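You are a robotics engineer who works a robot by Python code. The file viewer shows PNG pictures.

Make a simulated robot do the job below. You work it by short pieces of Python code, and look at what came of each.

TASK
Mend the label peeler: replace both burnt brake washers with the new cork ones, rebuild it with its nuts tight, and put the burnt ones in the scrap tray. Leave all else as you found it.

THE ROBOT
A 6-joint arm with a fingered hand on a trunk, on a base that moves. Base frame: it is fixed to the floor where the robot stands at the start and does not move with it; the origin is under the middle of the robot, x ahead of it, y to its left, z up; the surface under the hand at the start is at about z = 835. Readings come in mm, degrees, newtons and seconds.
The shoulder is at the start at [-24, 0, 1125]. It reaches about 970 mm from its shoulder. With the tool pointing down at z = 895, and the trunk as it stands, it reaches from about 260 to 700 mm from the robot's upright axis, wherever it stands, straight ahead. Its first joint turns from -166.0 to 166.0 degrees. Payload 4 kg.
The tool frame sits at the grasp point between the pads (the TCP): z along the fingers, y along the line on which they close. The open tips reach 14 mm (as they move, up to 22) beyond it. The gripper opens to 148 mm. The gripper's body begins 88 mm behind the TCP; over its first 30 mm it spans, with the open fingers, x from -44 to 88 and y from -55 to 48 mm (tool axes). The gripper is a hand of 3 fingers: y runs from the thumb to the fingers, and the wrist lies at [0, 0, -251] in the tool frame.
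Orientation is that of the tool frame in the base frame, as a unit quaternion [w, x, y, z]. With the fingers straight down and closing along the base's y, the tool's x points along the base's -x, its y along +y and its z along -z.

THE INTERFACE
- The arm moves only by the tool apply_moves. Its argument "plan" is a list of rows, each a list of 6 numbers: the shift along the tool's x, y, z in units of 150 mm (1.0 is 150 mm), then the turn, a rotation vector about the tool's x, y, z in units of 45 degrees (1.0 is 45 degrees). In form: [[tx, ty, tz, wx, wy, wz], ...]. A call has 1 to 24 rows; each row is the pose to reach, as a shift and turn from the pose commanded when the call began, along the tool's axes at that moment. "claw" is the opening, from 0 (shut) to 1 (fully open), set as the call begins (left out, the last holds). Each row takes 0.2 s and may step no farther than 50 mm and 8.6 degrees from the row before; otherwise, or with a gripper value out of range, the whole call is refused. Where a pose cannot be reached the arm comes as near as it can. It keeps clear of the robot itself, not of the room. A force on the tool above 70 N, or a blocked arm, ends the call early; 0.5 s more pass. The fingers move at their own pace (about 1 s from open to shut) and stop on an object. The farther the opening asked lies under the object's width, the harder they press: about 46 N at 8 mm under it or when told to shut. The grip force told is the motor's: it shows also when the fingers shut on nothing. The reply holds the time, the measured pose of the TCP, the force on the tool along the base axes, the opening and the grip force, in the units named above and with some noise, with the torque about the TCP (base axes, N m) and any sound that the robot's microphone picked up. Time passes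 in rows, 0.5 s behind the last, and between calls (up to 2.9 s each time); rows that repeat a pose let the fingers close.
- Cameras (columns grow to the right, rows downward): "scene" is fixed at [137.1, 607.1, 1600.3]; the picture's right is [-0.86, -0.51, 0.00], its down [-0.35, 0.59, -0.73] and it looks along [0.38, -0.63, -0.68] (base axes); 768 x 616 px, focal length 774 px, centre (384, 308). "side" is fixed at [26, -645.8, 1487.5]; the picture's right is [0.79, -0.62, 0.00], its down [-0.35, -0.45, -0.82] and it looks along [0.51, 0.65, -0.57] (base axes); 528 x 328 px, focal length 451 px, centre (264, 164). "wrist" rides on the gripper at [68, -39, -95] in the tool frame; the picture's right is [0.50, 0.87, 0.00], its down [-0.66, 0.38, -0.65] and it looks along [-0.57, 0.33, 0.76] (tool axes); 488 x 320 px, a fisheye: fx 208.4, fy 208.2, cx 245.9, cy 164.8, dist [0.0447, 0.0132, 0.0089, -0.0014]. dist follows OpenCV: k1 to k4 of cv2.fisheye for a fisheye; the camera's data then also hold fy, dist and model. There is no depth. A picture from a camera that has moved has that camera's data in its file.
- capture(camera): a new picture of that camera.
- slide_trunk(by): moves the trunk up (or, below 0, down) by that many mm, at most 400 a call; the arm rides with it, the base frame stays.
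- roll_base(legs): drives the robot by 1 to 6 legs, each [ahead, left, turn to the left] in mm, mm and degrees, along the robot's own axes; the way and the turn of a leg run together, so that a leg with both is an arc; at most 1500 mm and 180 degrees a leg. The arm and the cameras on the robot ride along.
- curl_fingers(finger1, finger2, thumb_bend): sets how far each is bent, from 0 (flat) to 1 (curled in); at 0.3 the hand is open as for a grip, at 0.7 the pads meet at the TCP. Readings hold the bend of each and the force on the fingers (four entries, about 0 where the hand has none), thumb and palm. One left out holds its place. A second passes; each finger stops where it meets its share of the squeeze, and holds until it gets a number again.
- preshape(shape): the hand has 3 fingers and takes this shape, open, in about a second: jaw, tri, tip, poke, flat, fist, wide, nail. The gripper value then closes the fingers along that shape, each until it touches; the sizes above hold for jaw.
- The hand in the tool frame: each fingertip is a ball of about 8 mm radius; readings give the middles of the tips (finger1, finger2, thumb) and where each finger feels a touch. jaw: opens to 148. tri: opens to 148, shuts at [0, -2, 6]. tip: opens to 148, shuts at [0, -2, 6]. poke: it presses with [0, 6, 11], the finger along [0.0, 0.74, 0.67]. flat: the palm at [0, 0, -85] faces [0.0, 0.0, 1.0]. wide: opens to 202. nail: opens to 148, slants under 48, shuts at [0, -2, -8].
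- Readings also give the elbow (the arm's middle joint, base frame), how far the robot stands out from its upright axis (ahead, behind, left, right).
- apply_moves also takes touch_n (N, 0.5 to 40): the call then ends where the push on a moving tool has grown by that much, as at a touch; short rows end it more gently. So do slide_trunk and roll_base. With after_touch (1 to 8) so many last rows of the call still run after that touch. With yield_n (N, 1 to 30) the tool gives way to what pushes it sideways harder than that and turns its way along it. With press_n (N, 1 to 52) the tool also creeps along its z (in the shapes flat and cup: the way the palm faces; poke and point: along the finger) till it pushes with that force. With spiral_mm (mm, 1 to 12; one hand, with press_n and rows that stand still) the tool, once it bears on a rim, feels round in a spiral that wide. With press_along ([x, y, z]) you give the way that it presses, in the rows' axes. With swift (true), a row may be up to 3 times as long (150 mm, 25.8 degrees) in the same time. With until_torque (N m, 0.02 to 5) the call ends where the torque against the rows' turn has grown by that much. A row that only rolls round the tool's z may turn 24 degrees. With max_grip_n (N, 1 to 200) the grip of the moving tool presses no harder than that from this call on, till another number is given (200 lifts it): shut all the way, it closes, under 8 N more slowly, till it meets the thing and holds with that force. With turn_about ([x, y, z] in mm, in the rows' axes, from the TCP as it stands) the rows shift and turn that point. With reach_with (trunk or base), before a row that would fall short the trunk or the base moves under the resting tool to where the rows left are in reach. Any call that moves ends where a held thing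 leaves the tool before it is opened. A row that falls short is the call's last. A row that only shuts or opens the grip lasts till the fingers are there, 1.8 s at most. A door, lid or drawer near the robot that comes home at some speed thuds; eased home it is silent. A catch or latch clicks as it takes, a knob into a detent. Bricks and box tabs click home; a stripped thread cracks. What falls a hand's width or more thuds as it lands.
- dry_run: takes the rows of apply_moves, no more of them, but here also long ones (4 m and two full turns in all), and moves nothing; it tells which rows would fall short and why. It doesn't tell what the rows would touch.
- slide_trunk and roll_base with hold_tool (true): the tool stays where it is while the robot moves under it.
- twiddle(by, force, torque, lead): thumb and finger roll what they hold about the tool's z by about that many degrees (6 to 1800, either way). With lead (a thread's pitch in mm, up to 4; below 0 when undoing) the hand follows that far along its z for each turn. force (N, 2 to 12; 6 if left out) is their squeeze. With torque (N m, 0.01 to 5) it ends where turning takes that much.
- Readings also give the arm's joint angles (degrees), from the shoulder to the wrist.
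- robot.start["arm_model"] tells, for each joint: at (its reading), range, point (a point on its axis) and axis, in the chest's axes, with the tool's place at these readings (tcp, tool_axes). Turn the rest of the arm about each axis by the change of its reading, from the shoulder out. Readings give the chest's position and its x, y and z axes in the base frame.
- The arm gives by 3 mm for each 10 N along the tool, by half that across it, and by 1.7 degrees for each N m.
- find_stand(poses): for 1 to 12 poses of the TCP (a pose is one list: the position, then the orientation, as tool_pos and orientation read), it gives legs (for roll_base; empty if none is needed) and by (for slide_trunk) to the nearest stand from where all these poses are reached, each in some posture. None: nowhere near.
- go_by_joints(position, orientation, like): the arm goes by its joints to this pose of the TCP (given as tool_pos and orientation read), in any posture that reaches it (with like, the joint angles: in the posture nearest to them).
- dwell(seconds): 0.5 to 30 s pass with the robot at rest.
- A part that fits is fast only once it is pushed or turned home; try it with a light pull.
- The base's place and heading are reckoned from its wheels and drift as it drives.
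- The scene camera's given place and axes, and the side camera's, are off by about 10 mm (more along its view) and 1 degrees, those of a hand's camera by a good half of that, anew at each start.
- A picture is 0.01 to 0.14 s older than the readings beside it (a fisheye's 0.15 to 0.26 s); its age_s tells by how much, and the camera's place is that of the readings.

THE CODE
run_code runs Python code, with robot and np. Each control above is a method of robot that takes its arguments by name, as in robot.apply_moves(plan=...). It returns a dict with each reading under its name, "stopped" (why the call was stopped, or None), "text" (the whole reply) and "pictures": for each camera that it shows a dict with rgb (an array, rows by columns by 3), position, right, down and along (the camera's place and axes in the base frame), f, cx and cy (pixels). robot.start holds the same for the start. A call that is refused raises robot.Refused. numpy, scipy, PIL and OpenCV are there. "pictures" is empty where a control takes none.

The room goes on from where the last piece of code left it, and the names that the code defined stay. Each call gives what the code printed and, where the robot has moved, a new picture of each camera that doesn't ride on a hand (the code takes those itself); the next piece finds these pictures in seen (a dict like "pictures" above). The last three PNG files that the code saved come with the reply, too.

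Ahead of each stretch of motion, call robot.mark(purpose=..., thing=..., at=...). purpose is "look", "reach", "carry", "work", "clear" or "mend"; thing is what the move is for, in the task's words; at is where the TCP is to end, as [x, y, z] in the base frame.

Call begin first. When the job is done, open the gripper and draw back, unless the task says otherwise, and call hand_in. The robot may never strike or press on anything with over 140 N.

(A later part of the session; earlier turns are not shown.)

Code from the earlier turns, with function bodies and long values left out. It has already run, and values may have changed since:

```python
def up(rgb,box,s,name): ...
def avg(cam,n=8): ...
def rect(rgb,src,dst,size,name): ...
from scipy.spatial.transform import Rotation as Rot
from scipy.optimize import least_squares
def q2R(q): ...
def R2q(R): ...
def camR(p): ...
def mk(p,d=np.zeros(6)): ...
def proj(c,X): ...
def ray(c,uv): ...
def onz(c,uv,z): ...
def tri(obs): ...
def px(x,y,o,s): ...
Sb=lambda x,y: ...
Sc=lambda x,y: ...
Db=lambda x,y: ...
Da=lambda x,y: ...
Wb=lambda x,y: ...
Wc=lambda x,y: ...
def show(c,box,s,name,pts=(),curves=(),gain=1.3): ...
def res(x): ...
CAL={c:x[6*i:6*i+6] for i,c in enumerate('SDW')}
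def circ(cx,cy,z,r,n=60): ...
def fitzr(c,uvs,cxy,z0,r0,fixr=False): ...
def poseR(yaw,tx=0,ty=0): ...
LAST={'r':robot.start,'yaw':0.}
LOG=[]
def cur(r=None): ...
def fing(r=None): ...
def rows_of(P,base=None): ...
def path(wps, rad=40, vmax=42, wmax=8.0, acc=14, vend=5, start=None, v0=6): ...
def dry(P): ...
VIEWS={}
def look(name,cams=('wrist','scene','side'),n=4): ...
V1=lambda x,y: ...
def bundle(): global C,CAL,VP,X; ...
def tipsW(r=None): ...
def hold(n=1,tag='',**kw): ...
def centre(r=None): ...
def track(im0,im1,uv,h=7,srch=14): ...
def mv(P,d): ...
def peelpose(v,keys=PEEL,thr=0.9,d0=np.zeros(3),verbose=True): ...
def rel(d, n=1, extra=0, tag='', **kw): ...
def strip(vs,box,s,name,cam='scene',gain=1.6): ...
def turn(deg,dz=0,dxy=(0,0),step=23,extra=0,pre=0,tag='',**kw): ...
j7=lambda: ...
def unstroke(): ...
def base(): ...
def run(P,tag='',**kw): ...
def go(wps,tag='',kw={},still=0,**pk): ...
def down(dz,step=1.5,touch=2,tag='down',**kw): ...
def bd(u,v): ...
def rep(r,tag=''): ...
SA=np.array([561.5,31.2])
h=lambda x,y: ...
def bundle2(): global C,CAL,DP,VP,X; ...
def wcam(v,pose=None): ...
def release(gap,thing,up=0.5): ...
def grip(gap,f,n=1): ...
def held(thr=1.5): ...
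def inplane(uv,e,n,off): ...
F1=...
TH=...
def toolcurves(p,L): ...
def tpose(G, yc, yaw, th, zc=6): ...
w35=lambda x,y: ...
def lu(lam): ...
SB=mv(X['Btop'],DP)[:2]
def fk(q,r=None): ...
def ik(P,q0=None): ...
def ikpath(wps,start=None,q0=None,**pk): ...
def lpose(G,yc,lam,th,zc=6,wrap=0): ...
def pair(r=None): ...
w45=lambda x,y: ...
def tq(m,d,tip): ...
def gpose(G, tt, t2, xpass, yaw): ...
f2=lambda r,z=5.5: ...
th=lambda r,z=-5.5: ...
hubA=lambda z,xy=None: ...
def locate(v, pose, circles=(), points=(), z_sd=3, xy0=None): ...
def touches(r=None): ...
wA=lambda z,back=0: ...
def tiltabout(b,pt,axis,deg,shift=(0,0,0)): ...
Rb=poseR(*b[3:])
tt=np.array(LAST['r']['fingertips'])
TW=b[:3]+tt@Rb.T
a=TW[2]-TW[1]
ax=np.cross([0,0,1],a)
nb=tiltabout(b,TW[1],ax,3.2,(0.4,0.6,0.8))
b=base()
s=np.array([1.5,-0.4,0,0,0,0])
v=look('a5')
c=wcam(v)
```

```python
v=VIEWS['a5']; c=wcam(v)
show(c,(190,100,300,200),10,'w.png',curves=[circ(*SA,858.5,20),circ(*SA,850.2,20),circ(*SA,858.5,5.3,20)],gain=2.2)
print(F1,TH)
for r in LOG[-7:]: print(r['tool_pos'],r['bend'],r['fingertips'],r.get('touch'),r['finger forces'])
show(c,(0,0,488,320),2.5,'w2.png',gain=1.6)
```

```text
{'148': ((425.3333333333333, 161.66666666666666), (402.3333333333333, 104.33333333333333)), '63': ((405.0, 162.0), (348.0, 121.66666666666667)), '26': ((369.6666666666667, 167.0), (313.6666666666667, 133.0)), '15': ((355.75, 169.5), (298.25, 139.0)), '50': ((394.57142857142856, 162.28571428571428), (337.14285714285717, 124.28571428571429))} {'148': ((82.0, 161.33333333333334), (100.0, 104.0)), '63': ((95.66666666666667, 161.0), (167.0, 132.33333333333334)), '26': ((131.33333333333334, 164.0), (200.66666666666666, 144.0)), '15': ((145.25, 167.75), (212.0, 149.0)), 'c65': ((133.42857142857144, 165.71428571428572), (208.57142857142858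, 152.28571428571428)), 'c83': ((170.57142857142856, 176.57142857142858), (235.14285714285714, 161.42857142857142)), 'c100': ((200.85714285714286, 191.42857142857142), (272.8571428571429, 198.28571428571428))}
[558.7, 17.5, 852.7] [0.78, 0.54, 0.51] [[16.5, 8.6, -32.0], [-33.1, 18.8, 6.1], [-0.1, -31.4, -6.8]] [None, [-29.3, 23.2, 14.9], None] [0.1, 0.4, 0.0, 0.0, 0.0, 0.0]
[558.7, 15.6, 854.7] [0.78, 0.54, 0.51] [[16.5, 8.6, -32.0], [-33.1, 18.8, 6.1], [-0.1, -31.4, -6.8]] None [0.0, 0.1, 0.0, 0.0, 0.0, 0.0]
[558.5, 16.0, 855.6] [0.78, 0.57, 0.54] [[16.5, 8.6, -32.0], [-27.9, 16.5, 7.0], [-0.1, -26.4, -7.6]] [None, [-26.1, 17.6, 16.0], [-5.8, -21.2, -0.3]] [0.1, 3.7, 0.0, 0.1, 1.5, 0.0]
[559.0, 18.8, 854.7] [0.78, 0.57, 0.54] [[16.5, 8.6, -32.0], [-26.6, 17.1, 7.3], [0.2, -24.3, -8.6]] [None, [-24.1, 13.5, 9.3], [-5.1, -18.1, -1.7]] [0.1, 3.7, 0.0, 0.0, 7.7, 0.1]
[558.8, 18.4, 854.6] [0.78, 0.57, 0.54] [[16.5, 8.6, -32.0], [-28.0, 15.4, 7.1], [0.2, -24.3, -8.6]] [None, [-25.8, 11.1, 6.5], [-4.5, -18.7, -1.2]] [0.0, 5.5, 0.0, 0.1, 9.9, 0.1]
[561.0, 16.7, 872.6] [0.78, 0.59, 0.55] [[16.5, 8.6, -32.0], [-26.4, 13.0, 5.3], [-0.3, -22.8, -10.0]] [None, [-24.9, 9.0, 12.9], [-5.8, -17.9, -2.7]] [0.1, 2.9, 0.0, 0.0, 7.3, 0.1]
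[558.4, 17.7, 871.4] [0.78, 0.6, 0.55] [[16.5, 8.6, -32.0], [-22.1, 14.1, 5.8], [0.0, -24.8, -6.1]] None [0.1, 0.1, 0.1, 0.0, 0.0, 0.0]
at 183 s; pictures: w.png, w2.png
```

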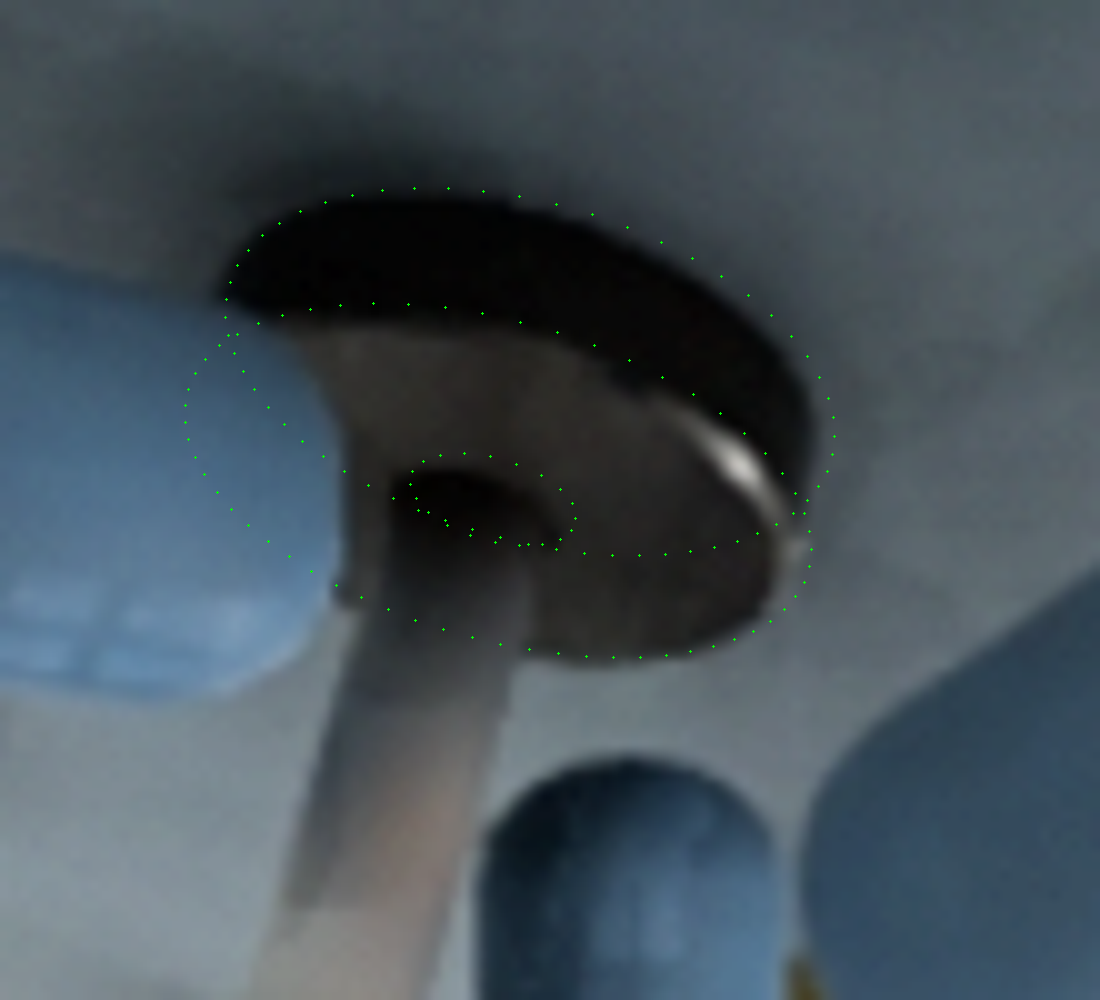

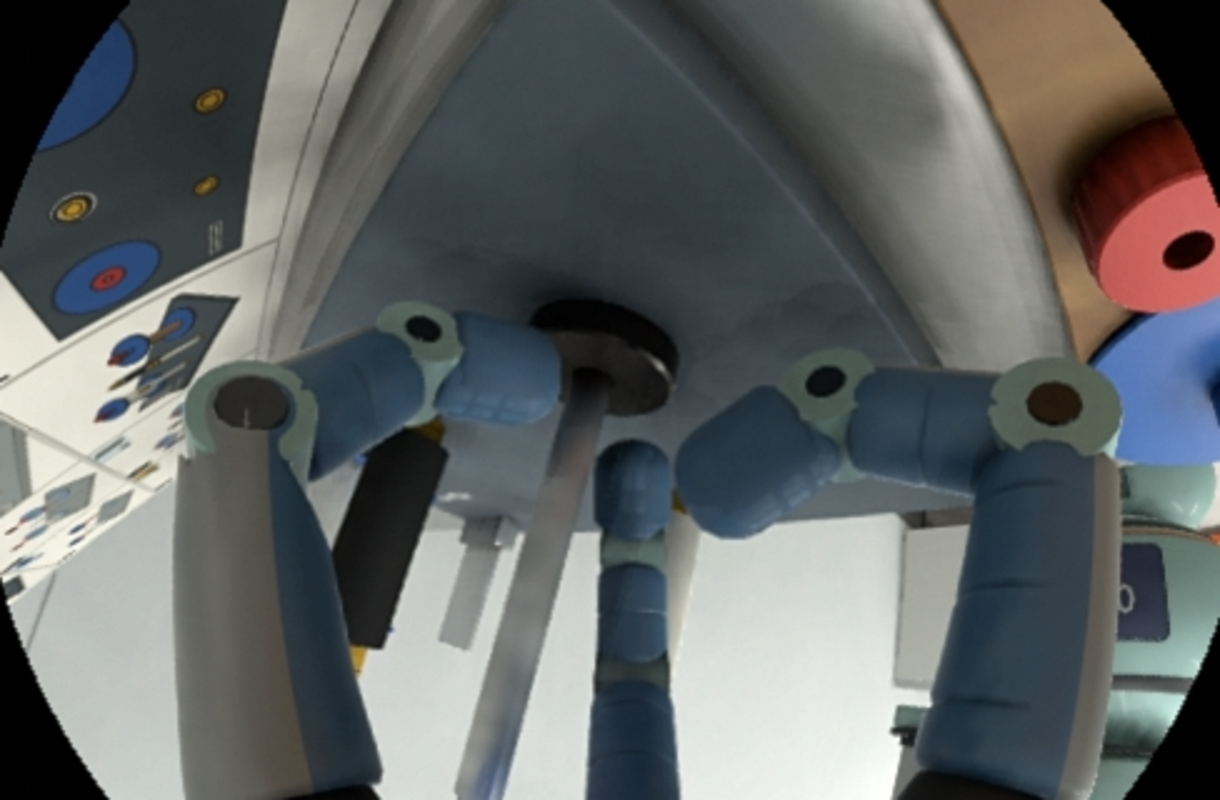

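```python
ex=np.array([0,-1.,0]); nx=np.array([1.,0,0])
for off in (6,8,10):
    print(off,'knuckle',inplane((423/2.5,330/2.5),ex,nx,off),'mid joint',inplane((250/2.5,403/2.5),ex,nx,off))
# outline of distal link in the mid plane
for uv in [(460,311),(500,315),(535,323),(552,338),(560,365),(561,390),(552,412),(525,423),(480,423),(440,418),(415,301),(378,318)]:
    print(uv,inplane((uv[0]/2.5,uv[1]/2.5),ex,nx,0))
for k in ('a1','a3','a4'):
    print(k,VIEWS[k]['r']['fingertips'][2])
for k,(a,b) in TH.items(): print(k,inplane(a,ex,nx,8),inplane(b,ex,nx,8))
R=q2R(LAST['r']['orientation']); print(R.round(3))
for r in LOG:
    if r.get('shape')=='fingers' or r.get('shape')=='poke': print(r['clock'],r['shape'],r['bend'],r['fingertips'],r['finger forces'])
```

```text
6 knuckle [ 46.2 -10.2] mid joint [ 62.9 -40.7]
8 knuckle [ 46.  -12.9] mid joint [ 62.1 -42.3]
10 knuckle [ 45.7 -15.6] mid joint [ 61.3 -43.9]
(460, 311) [41.9  9.4]
(500, 315) [33.4 14.6]
(535, 323) [25.1 17.8]
(552, 338) [20.3 14.9]
(560, 365) [17.4  6.1]
(561, 390) [16.4 -2.1]
(552, 412) [17.6 -9.9]
(525, 423) [ 22.5 -15.9]
(480, 423) [ 30.5 -20.4]
(440, 418) [ 37.3 -23. ]
(415, 301) [51.4  5.9]
(378, 318) [55.8 -4.5]
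a1 [-0.1, -31.4, -6.8]
a3 [0.2, -24.3, -8.6]
a4 [-0.3, -22.8, -10.0]
148 [ 67.1 -45.3] [ 79.  -14.4]
63 [ 63.4 -42.9] [ 46.7 -13.8]
26 [ 52.4 -38. ] [ 31.2 -11.8]
15 [ 47.6 -37.1] [ 25.6 -11.8]
c65 [ 51.5 -38.3] [ 26.8 -15. ]
c83 [ 38.2 -36.4] [ 13.7 -13.4]
c100 [ 26.4 -37.8] [ -5.7 -27.2]
[[ 0.142 -0.988 -0.062]
 [-0.883 -0.155  0.442]
 [-0.447 -0.008 -0.895]]
130.7 fingers [0.57, 0.56, 0.65] [[28.9, 15.4, 6.2], [-29.1, 15.8, 6.0], [0.3, -6.9, -3.8]] [0.0, 0.0, 0.0, 0.1, 0.1, 0.1]
131.7 fingers [0.57, 0.56, 0.83] [[28.9, 15.4, 6.2], [-29.1, 15.8, 6.0], [0.5, 11.5, -16.5]] [0.0, 0.0, 0.1, 0.1, 0.1, 0.1]
133.0 fingers [0.57, 0.56, 1.0] [[28.9, 15.4, 6.2], [-29.1, 15.8, 6.0], [-0.4, 27.8, -33.8]] [0.1, 0.0, 0.0, 0.1, 0.0, 0.0]
134.3 fingers [0.57, 0.56, 0.85] [[28.9, 15.4, 6.2], [-29.1, 15.8, 6.0], [1.0, 12.3, -11.0]] [0.1, 0.0, 0.0, 0.1, 0.0, 0.1]
135.0 fingers [0.57, 0.56, 0.74] [[28.9, 15.4, 6.2], [-29.1, 15.8, 6.0], [0.1, 4.3, -9.9]] [0.0, 0.1, 0.0, 0.0, 0.0, 0.0]
135.8 fingers [0.57, 0.56, 0.69] [[28.9, 15.4, 6.2], [-29.1, 15.8, 6.0], [0.8, -2.9, -6.0]] [0.0, 0.0, 0.0, 0.0, 0.0, 0.1]
137.1 fingers [0.57, 0.56, 0.66] [[28.9, 15.4, 6.2], [-29.1, 15.8, 6.0], [0.4, -15.4, 5.2]] [0.1, 0.0, 0.1, 0.2, 0.1, 0.1]
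139.1 fingers [0.57, 0.57, 0.66] [[28.9, 15.4, 6.2], [-28.1, 15.8, 6.2], [-0.2, -14.3, 6.2]] [0.0, 0.1, 0.1, 0.1, 0.0, 0.0]
140.7 poke [0.78, 0.78, 0.94] [[14.8, 8.7, -29.9], [-15.3, 8.3, -31.1], [0.1, 5.5, 3.9]] [0.0, 0.1, 0.1, 0.0, 0.0, 0.0]
142.0 fingers [0.78, 0.81, 0.32] [[16.5, 8.6, -32.0], [-7.7, 5.2, -28.4], [0.6, -15.3, 9.6]] [0.0, 0.0, 0.1, 0.0, 0.0, 0.0]
146.5 fingers [0.78, 0.64, 0.33] [[16.5, 8.6, -32.0], [-20.7, 12.8, -1.3], [-0.3, -43.1, 8.6]] [0.1, 0.0, 0.0, 0.0, 0.0, 0.1]
147.4 fingers [0.78, 0.57, 0.35] [[16.5, 8.6, -32.0], [-27.0, 15.6, 6.1], [-0.2, -34.5, 6.2]] [0.0, 0.0, 0.0, 0.0, 0.1, 0.1]
148.7 fingers [0.78, 0.6, 0.62] [[16.5, 8.6, -32.0], [-23.9, 14.3, 5.0], [-0.4, -18.1, -3.2]] [0.0, 0.0, 0.0, 0.1, 0.0, 0.0]
150.3 fingers [0.78, 0.6, 0.62] [[16.5, 8.6, -32.0], [-23.9, 14.3, 5.0], [-0.3, -18.0, -1.9]] [0.0, 0.0, 0.1, 0.0, 0.1, 0.0]
151.3 fingers [0.78, 0.6, 0.62] [[16.5, 8.6, -32.0], [-23.9, 14.3, 5.0], [-0.3, -18.0, -1.9]] [0.0, 0.1, 0.1, 0.0, 0.0, 0.1]
152.4 fingers [0.78, 0.6, 0.61] [[16.5, 8.6, -32.0], [-23.9, 14.3, 5.0], [0.0, -16.0, -5.3]] [0.1, 0.0, 0.1, 0.0, 0.0, 0.1]
153.3 fingers [0.78, 0.6, 0.57] [[16.5, 8.6, -32.0], [-23.9, 14.3, 5.0], [0.6, -21.8, -5.7]] [0.0, 0.0, 0.0, 0.0, 0.0, 0.0]
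153.9 fingers [0.78, 0.6, 0.57] [[16.5, 8.6, -32.0], [-23.9, 14.3, 5.0], [0.6, -21.8, -5.7]] [0.1, 0.0, 0.0, 0.0, 0.1, 0.0]
155.3 fingers [0.78, 0.6, 0.57] [[16.5, 8.6, -32.0], [-23.9, 14.3, 5.0], [0.6, -21.8, -5.7]] [0.1, 0.1, 0.1, 0.1, 0.0, 0.0]
157.4 fingers [0.78, 0.6, 0.56] [[16.5, 8.6, -32.0], [-23.9, 14.3, 5.0], [-0.5, -23.4, -8.7]] [0.1, 0.0, 0.1, 0.0, 0.0, 0.0]
158.4 fingers [0.78, 0.6, 0.61] [[16.5, 8.6, -32.0], [-22.2, 12.9, 8.5], [0.1, -15.4, -4.9]] [0.1, 5.1, 0.0, 0.0, 10.3, 0.0]
159.5 fingers [0.78, 0.6, 0.62] [[16.5, 8.6, -32.0], [-22.2, 12.9, 8.5], [-0.7, -13.8, -5.5]] [0.0, 3.8, 0.0, 0.0, 9.8, 0.0]
160.8 fingers [0.78, 0.63, 0.59] [[16.5, 8.6, -32.0], [-17.6, 10.9, 7.5], [-0.4, -19.2, -4.6]] [0.1, 4.9, 0.0, 0.0, 2.8, 0.0]
161.7 fingers [0.78, 0.61, 0.61] [[16.5, 8.6, -32.0], [-19.1, 12.0, 8.3], [-0.1, -15.4, -4.8]] [0.0, 5.7, 0.0, 0.0, 7.6, 0.0]
163.9 fingers [0.78, 0.64, 0.6] [[16.5, 8.6, -32.0], [-15.2, 12.6, 6.5], [-0.2, -18.3, -6.4]] [0.1, 4.2, 0.0, 0.0, 4.1, 0.0]
165.9 fingers [0.78, 0.64, 0.6] [[16.5, 8.6, -32.0], [-15.7, 13.1, 7.6], [-0.2, -18.3, -6.4]] [0.0, 4.6, 0.0, 0.0, 4.1, 0.0]
169.5 fingers [0.78, 0.64, 0.6] [[16.5, 8.6, -32.0], [-15.7, 13.1, 7.6], [-0.2, -18.3, -6.4]] [0.1, 4.5, 0.1, 0.0, 4.2, 0.0]
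171.3 fingers [0.78, 0.63, 0.6] [[16.5, 8.6, -32.0], [-15.7, 13.1, 7.6], [-0.1, -17.2, -5.4]] [0.1, 6.9, 0.0, 0.0, 5.5, 0.1]
172.6 fingers [0.78, 0.55, 0.43] [[16.5, 8.6, -32.0], [-30.6, 18.6, 5.1], [0.2, -32.3, -4.7]] [0.1, 0.1, 0.0, 0.1, 0.1, 0.1]
176.1 fingers [0.78, 0.54, 0.51] [[16.5, 8.6, -32.0], [-33.1, 18.8, 6.1], [-0.1, -31.4, -6.8]] [0.0, 0.0, 0.0, 0.0, 0.0, 0.1]
177.7 fingers [0.78, 0.54, 0.51] [[16.5, 8.6, -32.0], [-33.1, 18.8, 6.1], [-0.1, -31.4, -6.8]] [0.1, 0.4, 0.0, 0.0, 0.0, 0.0]
178.0 fingers [0.78, 0.54, 0.51] [[16.5, 8.6, -32.0], [-33.1, 18.8, 6.1], [-0.1, -31.4, -6.8]] [0.0, 0.1, 0.0, 0.0, 0.0, 0.0]
179.1 fingers [0.78, 0.57, 0.54] [[16.5, 8.6, -32.0], [-27.9, 16.5, 7.0], [-0.1, -26.4, -7.6]] [0.1, 3.7, 0.0, 0.1, 1.5, 0.0]
180.0 fingers [0.78, 0.57, 0.54] [[16.5, 8.6, -32.0], [-26.6, 17.1, 7.3], [0.2, -24.3, -8.6]] [0.1, 3.7, 0.0, 0.0, 7.7, 0.1]
180.9 fingers [0.78, 0.57, 0.54] [[16.5, 8.6, -32.0], [-28.0, 15.4, 7.1], [0.2, -24.3, -8.6]] [0.0, 5.5, 0.0, 0.1, 9.9, 0.1]
182.2 fingers [0.78, 0.59, 0.55] [[16.5, 8.6, -32.0], [-26.4, 13.0, 5.3], [-0.3, -22.8, -10.0]] [0.1, 2.9, 0.0, 0.0, 7.3, 0.1]
182.9 fingers [0.78, 0.6, 0.55] [[16.5, 8.6, -32.0], [-22.1, 14.1, 5.8], [0.0, -24.8, -6.1]] [0.1, 0.1, 0.1, 0.0, 0.0, 0.0]
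at 183 s; pictures: none, as the robot has not moved
```

```python
b=base(); robot.mark(purpose='mend',thing='burnt brake washer',at=[float(b[0]),float(b[1]),853.0])
r=rep(robot.curl_fingers(finger2=0.556,thumb_bend=0.513),'open'); pair()
tt=np.array(LAST['r']['fingertips']); TW=b[:3]+tt@poseR(*b[3:]).T; a=TW[2]-TW[1]
nb=tiltabout(b,TW[1:].mean(0),np.cross([0,0,1],a),0.4); print(nb.round(1))
P=[np.r_[nb[:2],z,nb[3:]] for z in (866,861,857.5,855.5,854.3,853.3,852.4,851.6)]
r=run(P,'down',touch_n=1.8); pair(); touches(); print(tipsW().round(1))
v=look('a6'); c=wcam(v)
show(c,(120,60,400,300),4,'w.png',curves=[circ(*SA,858.5,20),circ(*SA,850.2,20)],gain=1.8)
```

```text
open t 183.7 pose [558.5, 17.5, 871.5, -260.8, 26.3, 3.9] F [0.2, 0.0, 0.3] T [0.01, 0.02, 0.04] gap 34.8 grip 0.1 stop None {'mean force': [-0.07, 0.17, -0.16]}
   pair: r2 35.2 rt 30.0 span 58.4 yc 15.7 side 2.2 z 6.4 -5.6 mid [562.2  31.6 877.8] dz 2.8 ff [0.1, 0.1, 0.1, 0.0, 0.0, 0.1] touch None
[ 558.4   17.7  871.4 -261.1   26.5    4. ]
down t 185.5 pose [558.6, 18.1, 854.2, -261.2, 26.7, 3.9] F [-1.1, -0.5, -0.2] T [0.05, 0.02, 0.04] gap 34.2 grip 0.0 stop stopped in row 6: the force on the tool changed by as much as was asked; the commanded pose now lies on the row's line, as far along as the tool got {'stopped in row 6': "the force on the tool changed by as much as was asked; the commanded pose now lies on the row's line, as far along as the tool got"}
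   pair: r2 35.2 rt 29.6 span 58.6 yc 15.6 side 2.4 z 6.4 -8.0 mid [562.3  31.6 861.6] dz 1.0 ff [0.1, 0.0, 0.0, 0.0, 0.1, 0.0] touch None
[[554.5 -12.1 875.2]
 [536.1  44.8 862.1]
 [588.5  18.4 861.1]]
at 185 s; pictures: scene, side, w.png
```

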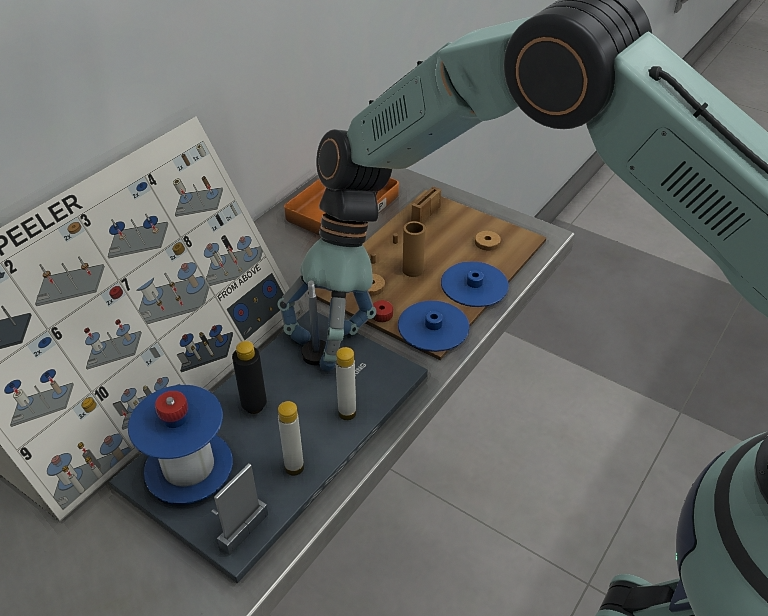

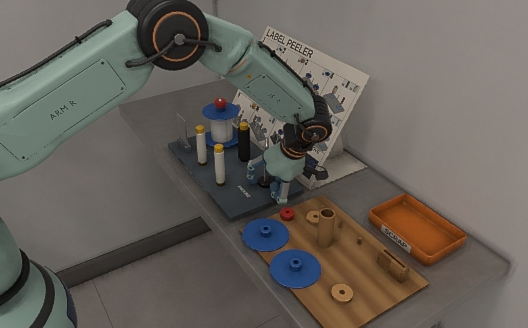

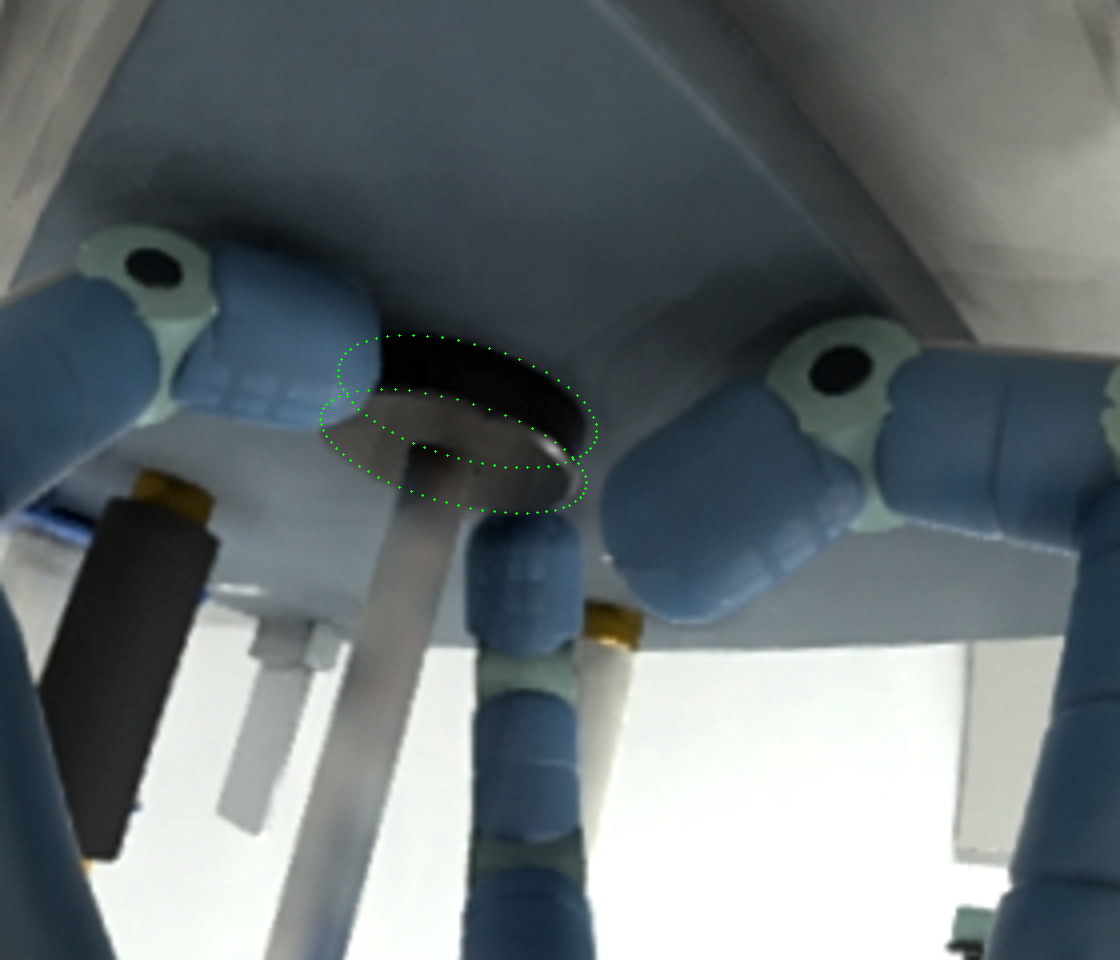

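```python
b=base()
r=run([b+[0,0,-0.9,0,0,0]],'seat',max_grip_n=9); pair(); touches()
r=rep(robot.curl_fingers(finger2=0.6,thumb_bend=0.538),'curl'); pair(); touches(); fing()
v=look('a7'); c=wcam(v)
show(c,(120,60,400,300),4,'w.png',curves=[circ(*SA,858.5,20),circ(*SA,850.2,20)],gain=1.8)
```

```text
seat t 186.0 pose [558.3, 17.7, 852.7, -261.1, 26.6, 4.0] F [0.9, -0.6, 0.1] T [0.02, 0.03, 0.01] gap 33.1 grip 0.1 stop None 
   pair: r2 35.2 rt 28.7 span 57.4 yc 15.9 side 3.0 z 6.4 -8.1 mid [561.5  31.6 860.4] dz 0.5 ff [0.0, 0.0, 0.0, 0.0, 0.1, 0.1] touch None
curl t 187.3 pose [558.2, 16.4, 854.4, -261.2, 26.6, 4.0] F [0.9, 1.0, 3.3] T [0.07, 0.12, -0.01] gap 30.9 grip 4.4 stop None {'mean force': [0.64, 0.08, 1.27]}
   pair: r2 31.1 rt 27.3 span 52.2 yc 15.0 side 1.4 z 7.3 -7.1 mid [562.6  29.5 860.5] dz -0.5 ff [0.1, 5.1, 0.0, 0.1, 3.3, 0.1] touch [None, [-22.7, 15.9, 13.3], [-5.0, -21.6, 0.1]]
    f2 touch world [538.5  39.9 852.8] rel tip [-1.  -1.6 -7.5]
    th touch world [578.9  24.1 856.6] rel tip [-6.8  6.8 -4.2]
   bend [0.78, 0.58, 0.53] ff [0.1, 5.1, 0.0, 0.1, 3.3, 0.1] tips [[16.5, 8.6, -32.0], [-27.4, 14.7, 7.3], [0.0, -27.3, -7.1]] j [9.0, 49.8, 0.0, 77.7, 32.2, 58.1, 141.8]
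at 187 s; pictures: scene, side, w.png
```

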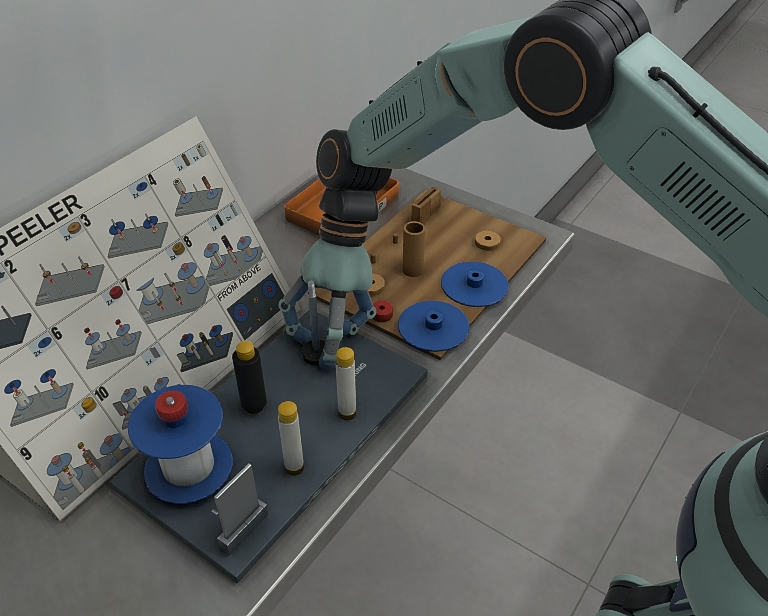

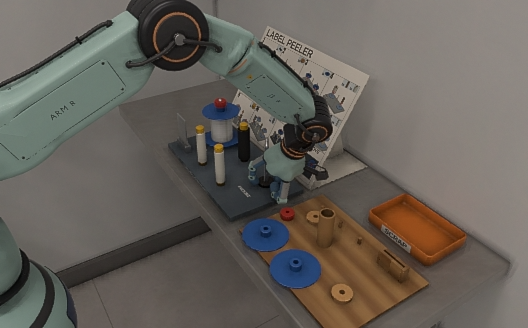

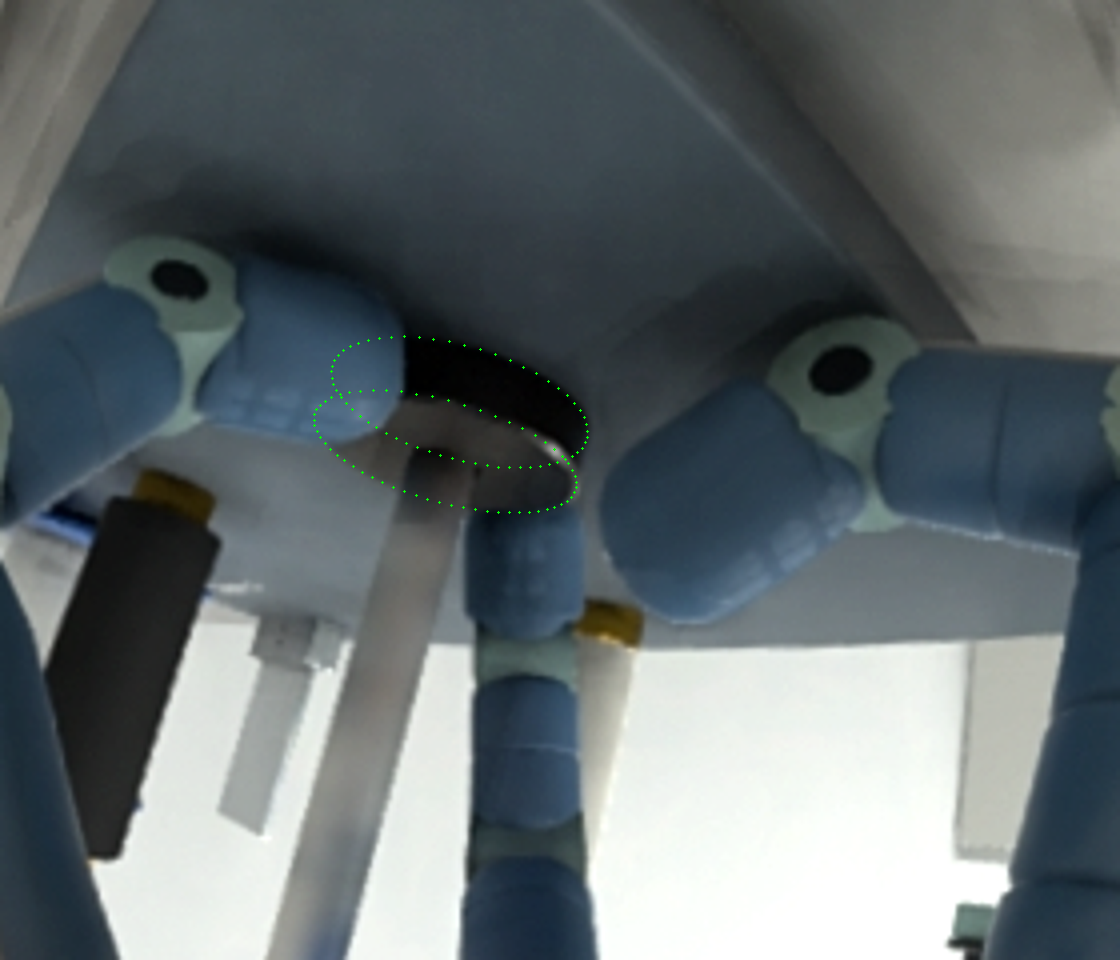

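```python
b=base(); robot.mark(purpose='carry',thing='burnt brake washer',at=[*[float(x) for x in bd(135,200)],850.0])
r=run([b+[0,0,z,0,0,0] for z in (1.5,5,12,22,34,46,56,62)],'lift'); pair(); touches(); fing()
v=look('a8'); c=wcam(v)
show(c,(120,60,400,300),4,'w.png',curves=[circ(*SA,858.5+62,20),circ(*SA,850.2+62,20)],gain=1.8)
```

```text
lift t 189.4 pose [556.1, 16.5, 914.6, -261.2, 26.7, 3.9] F [2.5, 0.8, -1.0] T [-0.02, 0.02, -0.01] gap 31.6 grip 5.4 stop None 
   pair: r2 29.5 rt 27.3 span 50.9 yc 14.5 side 0.8 z 7.0 -7.1 mid [560.8  28.9 920.5] dz -0.9 ff [0.0, 4.6, 0.0, 0.0, 6.3, 0.0] touch [None, [-23.0, 9.0, 7.5], [-5.2, -22.6, 0.1]]
    f2 touch world [543.6  38.8 918.3] rel tip [ 5.5 -1.5 -1.7]
    th touch world [577.7  24.5 916.9] rel tip [-5.8  7.1 -4.1]
   bend [0.78, 0.58, 0.53] ff [0.0, 4.6, 0.0, 0.0, 6.3, 0.0] tips [[16.5, 8.6, -32.0], [-25.9, 14.2, 7.0], [0.0, -27.3, -7.1]] j [9.2, 43.6, 0.0, 78.7, 30.4, 62.5, 144.8]
at 189 s; pictures: scene, side, w.png
```

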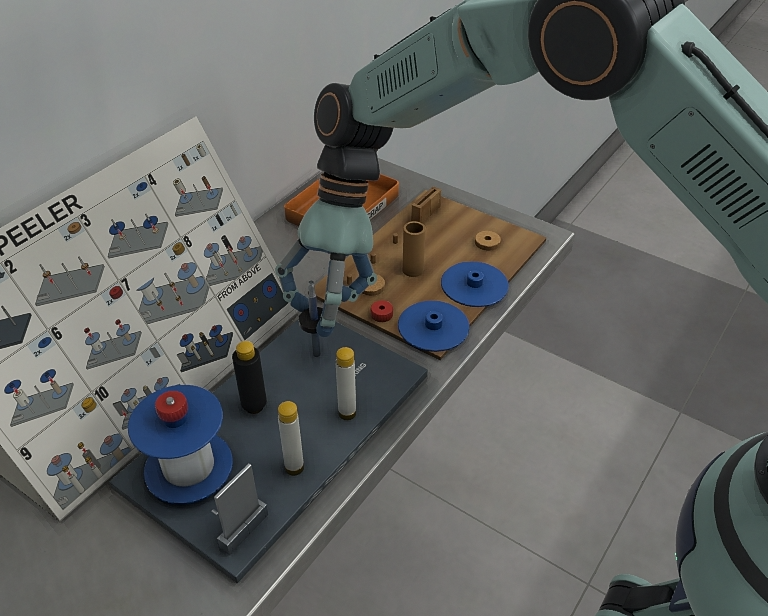

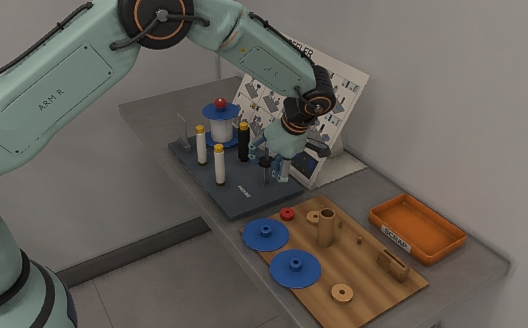

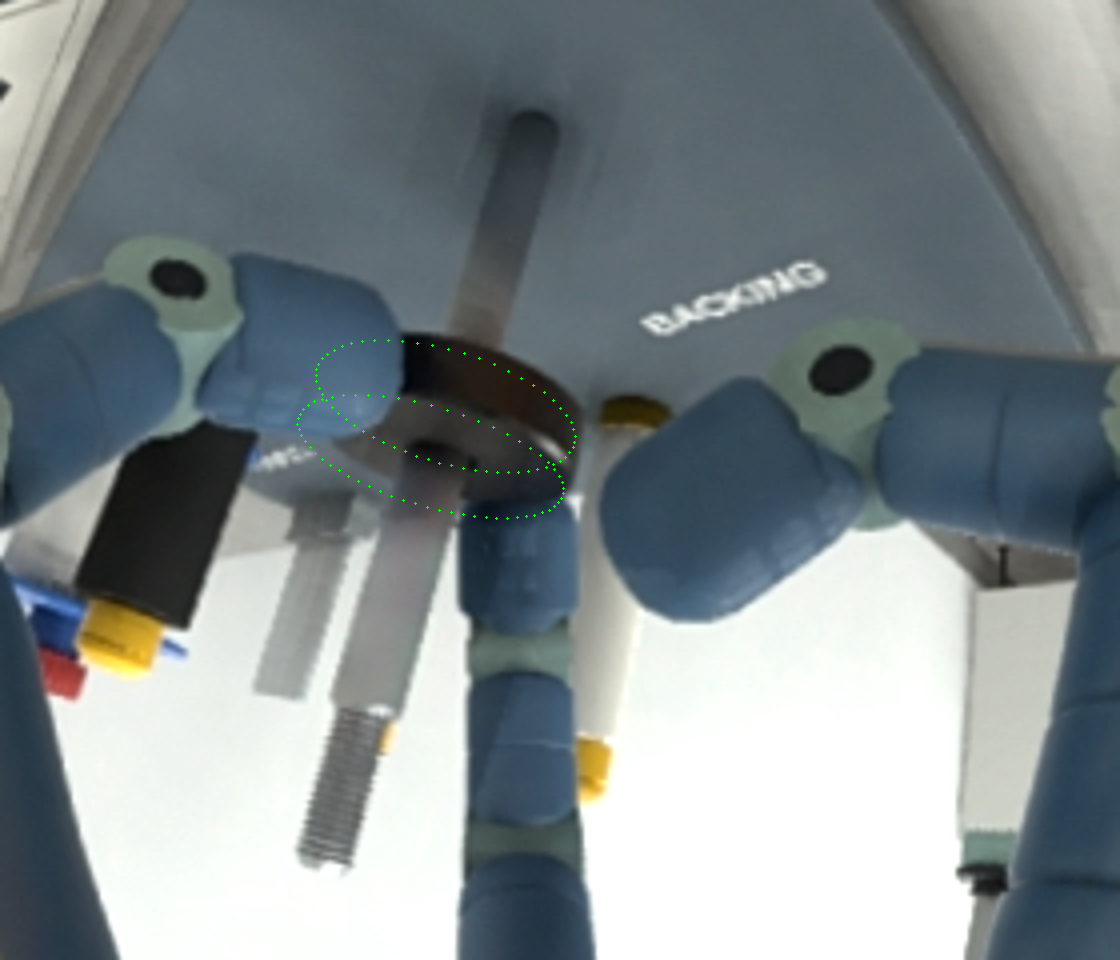

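```python
def seg(a,b,r,n=5): return [np.r_[np.array(a)+(np.array(b)-np.array(a))*t,r] for t in np.linspace(0,1,n)]
def fpts(e,pts,rs=(13,12,10,9)):
    P=[np.array([e[0]*r,e[1]*r,z]) for r,z in pts]; o=[]
    for i in range(len(P)-1): o+=seg(P[i],P[i+1],rs[i+1])
    return o
E1,E2,ET=(.866,.5),(-.866,.5),(0,-1)
def fnorm(rt): return [(35,-95),(np.interp(rt,[15,21,39.5,82],[47.6,52.4,63.4,67]),-41),(np.interp(rt,[15,21,39.5,82],[25.6,31.2,46.7,79]),-13),(rt,6)]
BODY=[np.r_[68,-39,-97,22],np.r_[50,-29,-105,22]]+[np.r_[28*np.cos(a),28*np.sin(a),z,20] for a in np.arange(0,6.28,.52) for z in (-106,-130)]+[np.r_[0,0,z,45] for z in (-160,-200,-251)]
def handS(gap=None):
    if gap is None: o=fpts(E1,[(35,-95),(55,-42),(32,-22),(18.6,-32)])+fpts(E2,fnorm(33))+fpts(ET,[(35,-95),(63,-42),(47,-13),(28,-7)])
    else: o=sum([fpts(e,fnorm(gap/2+8)) for e in (E1,E2,ET)],[])
    return np.array(o+BODY)
OB={'nutA':(529,-86,16,859),'FA1':(452.5,-102,50,847),'FA1h':(452.5,-102,12,861),'core':(537,-195,16,921),'FA2':(442.5,-212,50,847),'FA2h':(442.5,-212,12,861),
    'cork1':(573.3,-131.3,20,853),'cork2':(468.7,-313.4,20,853),'peg1':(605,-122,6,860),'peg2':(600,-182,6,860),'peg3':(594,-242,6,860),
    'r1':(473,95,15,959),'r2':(483.5,194,15,959),'r3':(579,144,21,959),'spA':(*SA,5,979),'reelB':(*SB,50,950),'nutB':(*SB,16,979)}
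for i,y in enumerate(np.linspace(-298,-358,5)): OB['blk%d'%i]=(589-(i*1.3),y,17,879)
for i,y in enumerate(np.linspace(262,312,6)): OB['peel%d'%i]=(483+i*.8,y,6,948); OB['hold%d'%i]=(482+i*1.1,252+i*14.5,14,870)
def clear(P,gap=None,skip=(),top=4):
    S=handS(gap); best={}
    for p in np.atleast_2d(P):
        W=p[:3]+S[:,:3]@poseR(*p[3:]).T
        for k,(x,y,r,z) in OB.items():
            if k in skip: continue
            d=np.hypot(np.maximum(np.hypot(W[:,0]-x,W[:,1]-y)-r,0),np.maximum(W[:,2]-z,0))-S[:,3]
            if d.min()<best.get(k,(1e9,))[0]: best[k]=(round(float(d.min()),1),int(d.argmin()))
        # chart: plane through its bottom edge, leaning back
        n=np.array([-.870,.075,.487]); d=(W-[640,-38,837])@n-S[:,3]; d=np.where((W[:,1]>-70)&(W[:,2]<1130),d,1e3)
        if d.min()<best.get('chart',(1e9,))[0]: best['chart']=(round(float(d.min()),1),int(d.argmin()))
    return sorted(best.items(),key=lambda kv:kv[1][0])[:top]
def spin(b,G0,G1,dyaw):
    # the same hold, turned about the upright through the held thing and moved from G0 to G1
    return tiltabout(np.r_[b[:3],b[3]+0.,b[4:]],np.array(G0,float),[0,0,1],dyaw,np.array(G1,float)-G0)
b=base(); G0=np.array([*SA,850.2+62]); print(b.round(1))
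for tgt in (bd(135,200),bd(120,205),bd(125,215)):
  for dy in (0,10,20,30,45):
    p=spin(b,G0,[*tgt,843],dy); q,e=ik(p); print(tgt.round(),dy,p.round(1),q.round(),round(e,1),clear(p,top=3))
```

```text
[ 558.6   18.1  915.3 -261.2   26.7    3.9]
[ 538. -267.] 0 [ 535.3 -279.7  846.1 -261.2   26.7    3.9] [ 34.  68.   0.  41.  24.  84. 130.] 0.0 [('blk0', (-10.0, 36)), ('blk1', (-0.7, 34)), ('blk4', (1.1, 45))]
[ 538. -267.] 10 [ 537.6 -280.   846.1 -251.2   25.6    8.5] [ 33.  74.   0.  29.  20.  92. 125.] 0.0 [('blk0', (-3.0, 36)), ('blk4', (2.5, 45)), ('blk3', (5.8, 45))]
[ 538. -267.] 20 [ 539.9 -279.9  846.1 -241.2   23.7   12.8] [ 31.  82.   0.  12.  17. 102. 119.] 2.2 [('peg3', (6.5, 38)), ('blk0', (6.8, 34)), ('blk4', (7.5, 2))]
[ 538. -267.] 30 [ 542.2 -279.4  846.1 -231.2   21.1   16.7] [ 30.  82.   0.  12.  14. 103. 111.] 7.1 [('blk3', (-6.3, 3)), ('blk4', (-3.9, 3)), ('peg3', (-0.8, 38))]
[ 538. -267.] 45 [ 545.4 -277.9  846.1 -216.2   16.1   21.6] [ 28.  81.   0.  12.   8. 103.  98.] 12.4 [('blk2', (-12.0, 3)), ('blk3', (-12.0, 3)), ('blk1', (-7.3, 7))]
[ 523. -270.] 0 [ 519.9 -283.3  846.1 -261.2   26.7    3.9] [ 35.  66.   0.  47.  24.  81. 128.] 0.0 [('blk0', (-10.0, 36)), ('blk1', (-6.0, 34)), ('blk4', (2.1, 45))]
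[ 523. -270.] 10 [ 522.2 -283.6  846.1 -251.2   25.6    8.5] [ 34.  70.   0.  38.  20.  88. 122.] 0.0 [('blk0', (-7.6, 36)), ('blk4', (0.9, 45)), ('blk1', (3.3, 34))]
[ 523. -270.] 20 [ 524.5 -283.5  846.1 -241.2   23.7   12.8] [ 32.  75.   0.  27.  17.  96. 116.] 0.0 [('blk0', (0.0, 34)), ('blk4', (2.3, 45)), ('blk3', (3.1, 45))]
[ 523. -270.] 30 [ 526.8 -283.   846.1 -231.2   21.1   16.7] [ 31.  82.   0.  12.  13. 104. 110.] 1.9 [('blk4', (8.6, 2)), ('blk3', (8.8, 45)), ('blk2', (9.2, 45))]
[ 523. -270.] 45 [ 530.  -281.6  846.1 -216.2   16.1   21.6] [ 28.  82.   0.  12.   7. 104.  98.] 6.7 [('blk3', (-10.1, 3)), ('blk2', (-6.1, 3)), ('blk4', (-3.6, 3))]
[ 527. -281.] 0 [ 524.  -293.7  846.1 -261.2   26.7    3.9] [ 36.  68.   0.  42.  23.  84. 128.] 0.0 [('blk0', (-10.0, 36)), ('blk1', (-10.0, 36)), ('blk2', (-2.5, 34))]
[ 527. -281.] 10 [ 526.3 -294.   846.1 -251.2   25.6    8.5] [ 34.  74.   0.  31.  20.  92. 123.] 0.0 [('blk0', (-10.0, 36)), ('blk1', (-5.4, 34)), ('blk4', (2.6, 45))]
[ 527. -281.] 20 [ 528.7 -293.9  846.1 -241.2   23.7   12.8] [ 33.  82.   0.  12.  17. 103. 118.] 1.4 [('blk0', (-8.3, 36)), ('blk4', (4.6, 45)), ('blk1', (4.8, 34))]
[ 527. -281.] 30 [ 530.9 -293.4  846.1 -231.2   21.1   16.7] [ 31.  82.   0.  12.  13. 103. 110.] 6.0 [('blk0', (1.1, 34)), ('blk4', (3.6, 3)), ('blk3', (8.3, 3))]
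[ 527. -281.] 45 [ 534.1 -292.   846.1 -216.2   16.1   21.6] [ 29.  81.   0.  12.   7. 103.  97.] 10.9 [('blk3', (-12.0, 3)), ('blk4', (-12.0, 3)), ('blk2', (-2.1, 3))]
at 189 s; pictures: none, as the robot has not moved
```

```python
for tgt in ((538,-267),(525,-262),(515,-258),(520,-250),(530,-248)):
  for dy in (0,-15,-30,-40):
    p=spin(b,G0,[*tgt,843],dy); q,e=ik(p); print(tgt,dy,q.round(),round(e,1),clear(p,top=3))
v=VIEWS['a8']; cs=mk(v['scene'],CAL['S']); cd=mk(v['side'],CAL['D'])
cv=[circ(x,y,z-2,r,24) for k,(x,y,r,z) in OB.items()]
show(cs,(360,170,570,370),5,'s.png',curves=cv+[circ(520,-250,841,20)],gain=1.4)
show(cd,(230,180,440,328),5,'d.png',curves=cv+[circ(520,-250,841,20)],gain=1.8)
```

```text
(538, -267) 0 [ 34.  68.   0.  41.  24.  84. 130.] 0.0 [('blk0', (-10.0, 36)), ('blk1', (-1.1, 34)), ('blk4', (1.1, 45))]
(538, -267) -15 [ 36.  62.   0.  55.  29.  73. 138.] 0.0 [('blk0', (-10.0, 36)), ('blk1', (-10.0, 36)), ('blk2', (-3.5, 34))]
(538, -267) -30 [ 37.  57.   0.  67.  35.  63. 145.] 0.0 [('blk0', (-10.0, 37)), ('blk1', (-10.0, 36)), ('blk2', (-9.8, 36))]
(538, -267) -40 [ 37.  54.   0.  74.  39.  56. 149.] 0.0 [('blk2', (-8.0, 36)), ('blk1', (-7.9, 36)), ('cork2', (-5.5, 7))]
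(525, -262) 0 [ 34.  65.   0.  49.  24.  80. 128.] 0.0 [('blk0', (-9.5, 36)), ('blk1', (0.6, 34)), ('blk4', (0.9, 45))]
(525, -262) -15 [ 36.  60.   0.  61.  29.  71. 136.] 0.0 [('blk0', (-10.0, 36)), ('blk1', (-7.3, 34)), ('cork2', (-4.0, 7))]
(525, -262) -30 [ 37.  55.   0.  71.  36.  61. 143.] 0.0 [('cork2', (-7.7, 8)), ('blk1', (-6.4, 34)), ('blk2', (-3.2, 34))]
(525, -262) -40 [ 37.  52.   0.  78.  40.  54. 147.] 0.0 [('cork2', (-7.7, 8)), ('blk2', (1.4, 34)), ('blk1', (1.9, 34))]
(515, -258) 0 [ 35.  63.   0.  54.  24.  78. 127.] 0.0 [('blk0', (-5.6, 34)), ('blk4', (1.1, 45)), ('cork2', (1.3, 8))]
(515, -258) -15 [ 36.  58.   0.  65.  30.  69. 134.] 0.0 [('cork2', (-7.7, 8)), ('blk0', (-6.4, 34)), ('blk1', (-2.4, 34))]
(515, -258) -30 [ 37.  53.   0.  75.  36.  59. 141.] 0.0 [('cork2', (-8.7, 9)), ('blk1', (2.2, 34)), ('blk0', (4.7, 34))]
(515, -258) -40 [ 37.  51.   0.  81.  41.  53. 146.] 0.0 [('cork2', (-7.1, 8)), ('FA2', (8.3, 29)), ('blk1', (11.0, 34))]
(520, -250) 0 [ 34.  63.   0.  54.  24.  78. 127.] 0.0 [('blk0', (-1.3, 34)), ('blk4', (0.9, 45)), ('blk3', (1.5, 45))]
(520, -250) -15 [ 35.  58.   0.  65.  30.  68. 135.] 0.0 [('blk0', (-7.1, 34)), ('cork2', (-5.5, 7)), ('blk1', (0.6, 34))]
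(520, -250) -30 [ 36.  53.   0.  75.  36.  59. 142.] 0.0 [('cork2', (-5.6, 8)), ('blk0', (-1.4, 34)), ('blk1', (0.0, 34))]
(520, -250) -40 [ 37.  50.   0.  81.  41.  53. 146.] 0.0 [('cork2', (-2.9, 7)), ('blk1', (6.6, 34)), ('blk0', (8.4, 34))]
(530, -248) 0 [ 33.  64.   0.  51.  24.  79. 129.] 0.0 [('blk0', (-0.1, 34)), ('blk3', (0.9, 45)), ('blk4', (0.9, 45))]
(530, -248) -15 [ 35.  59.   0.  62.  30.  69. 136.] 0.0 [('blk0', (-8.9, 36)), ('cork2', (-3.0, 4)), ('blk1', (-0.4, 34))]
(530, -248) -30 [ 36.  54.   0.  73.  36.  60. 143.] 0.0 [('blk0', (-7.7, 36)), ('blk1', (-5.8, 34)), ('cork2', (-4.3, 7))]
(530, -248) -40 [ 36.  51.   0.  79.  41.  53. 148.] 0.0 [('cork2', (-3.1, 4)), ('blk1', (-2.1, 34)), ('blk0', (-1.2, 34))]
at 189 s; pictures: s.png, d.png
```

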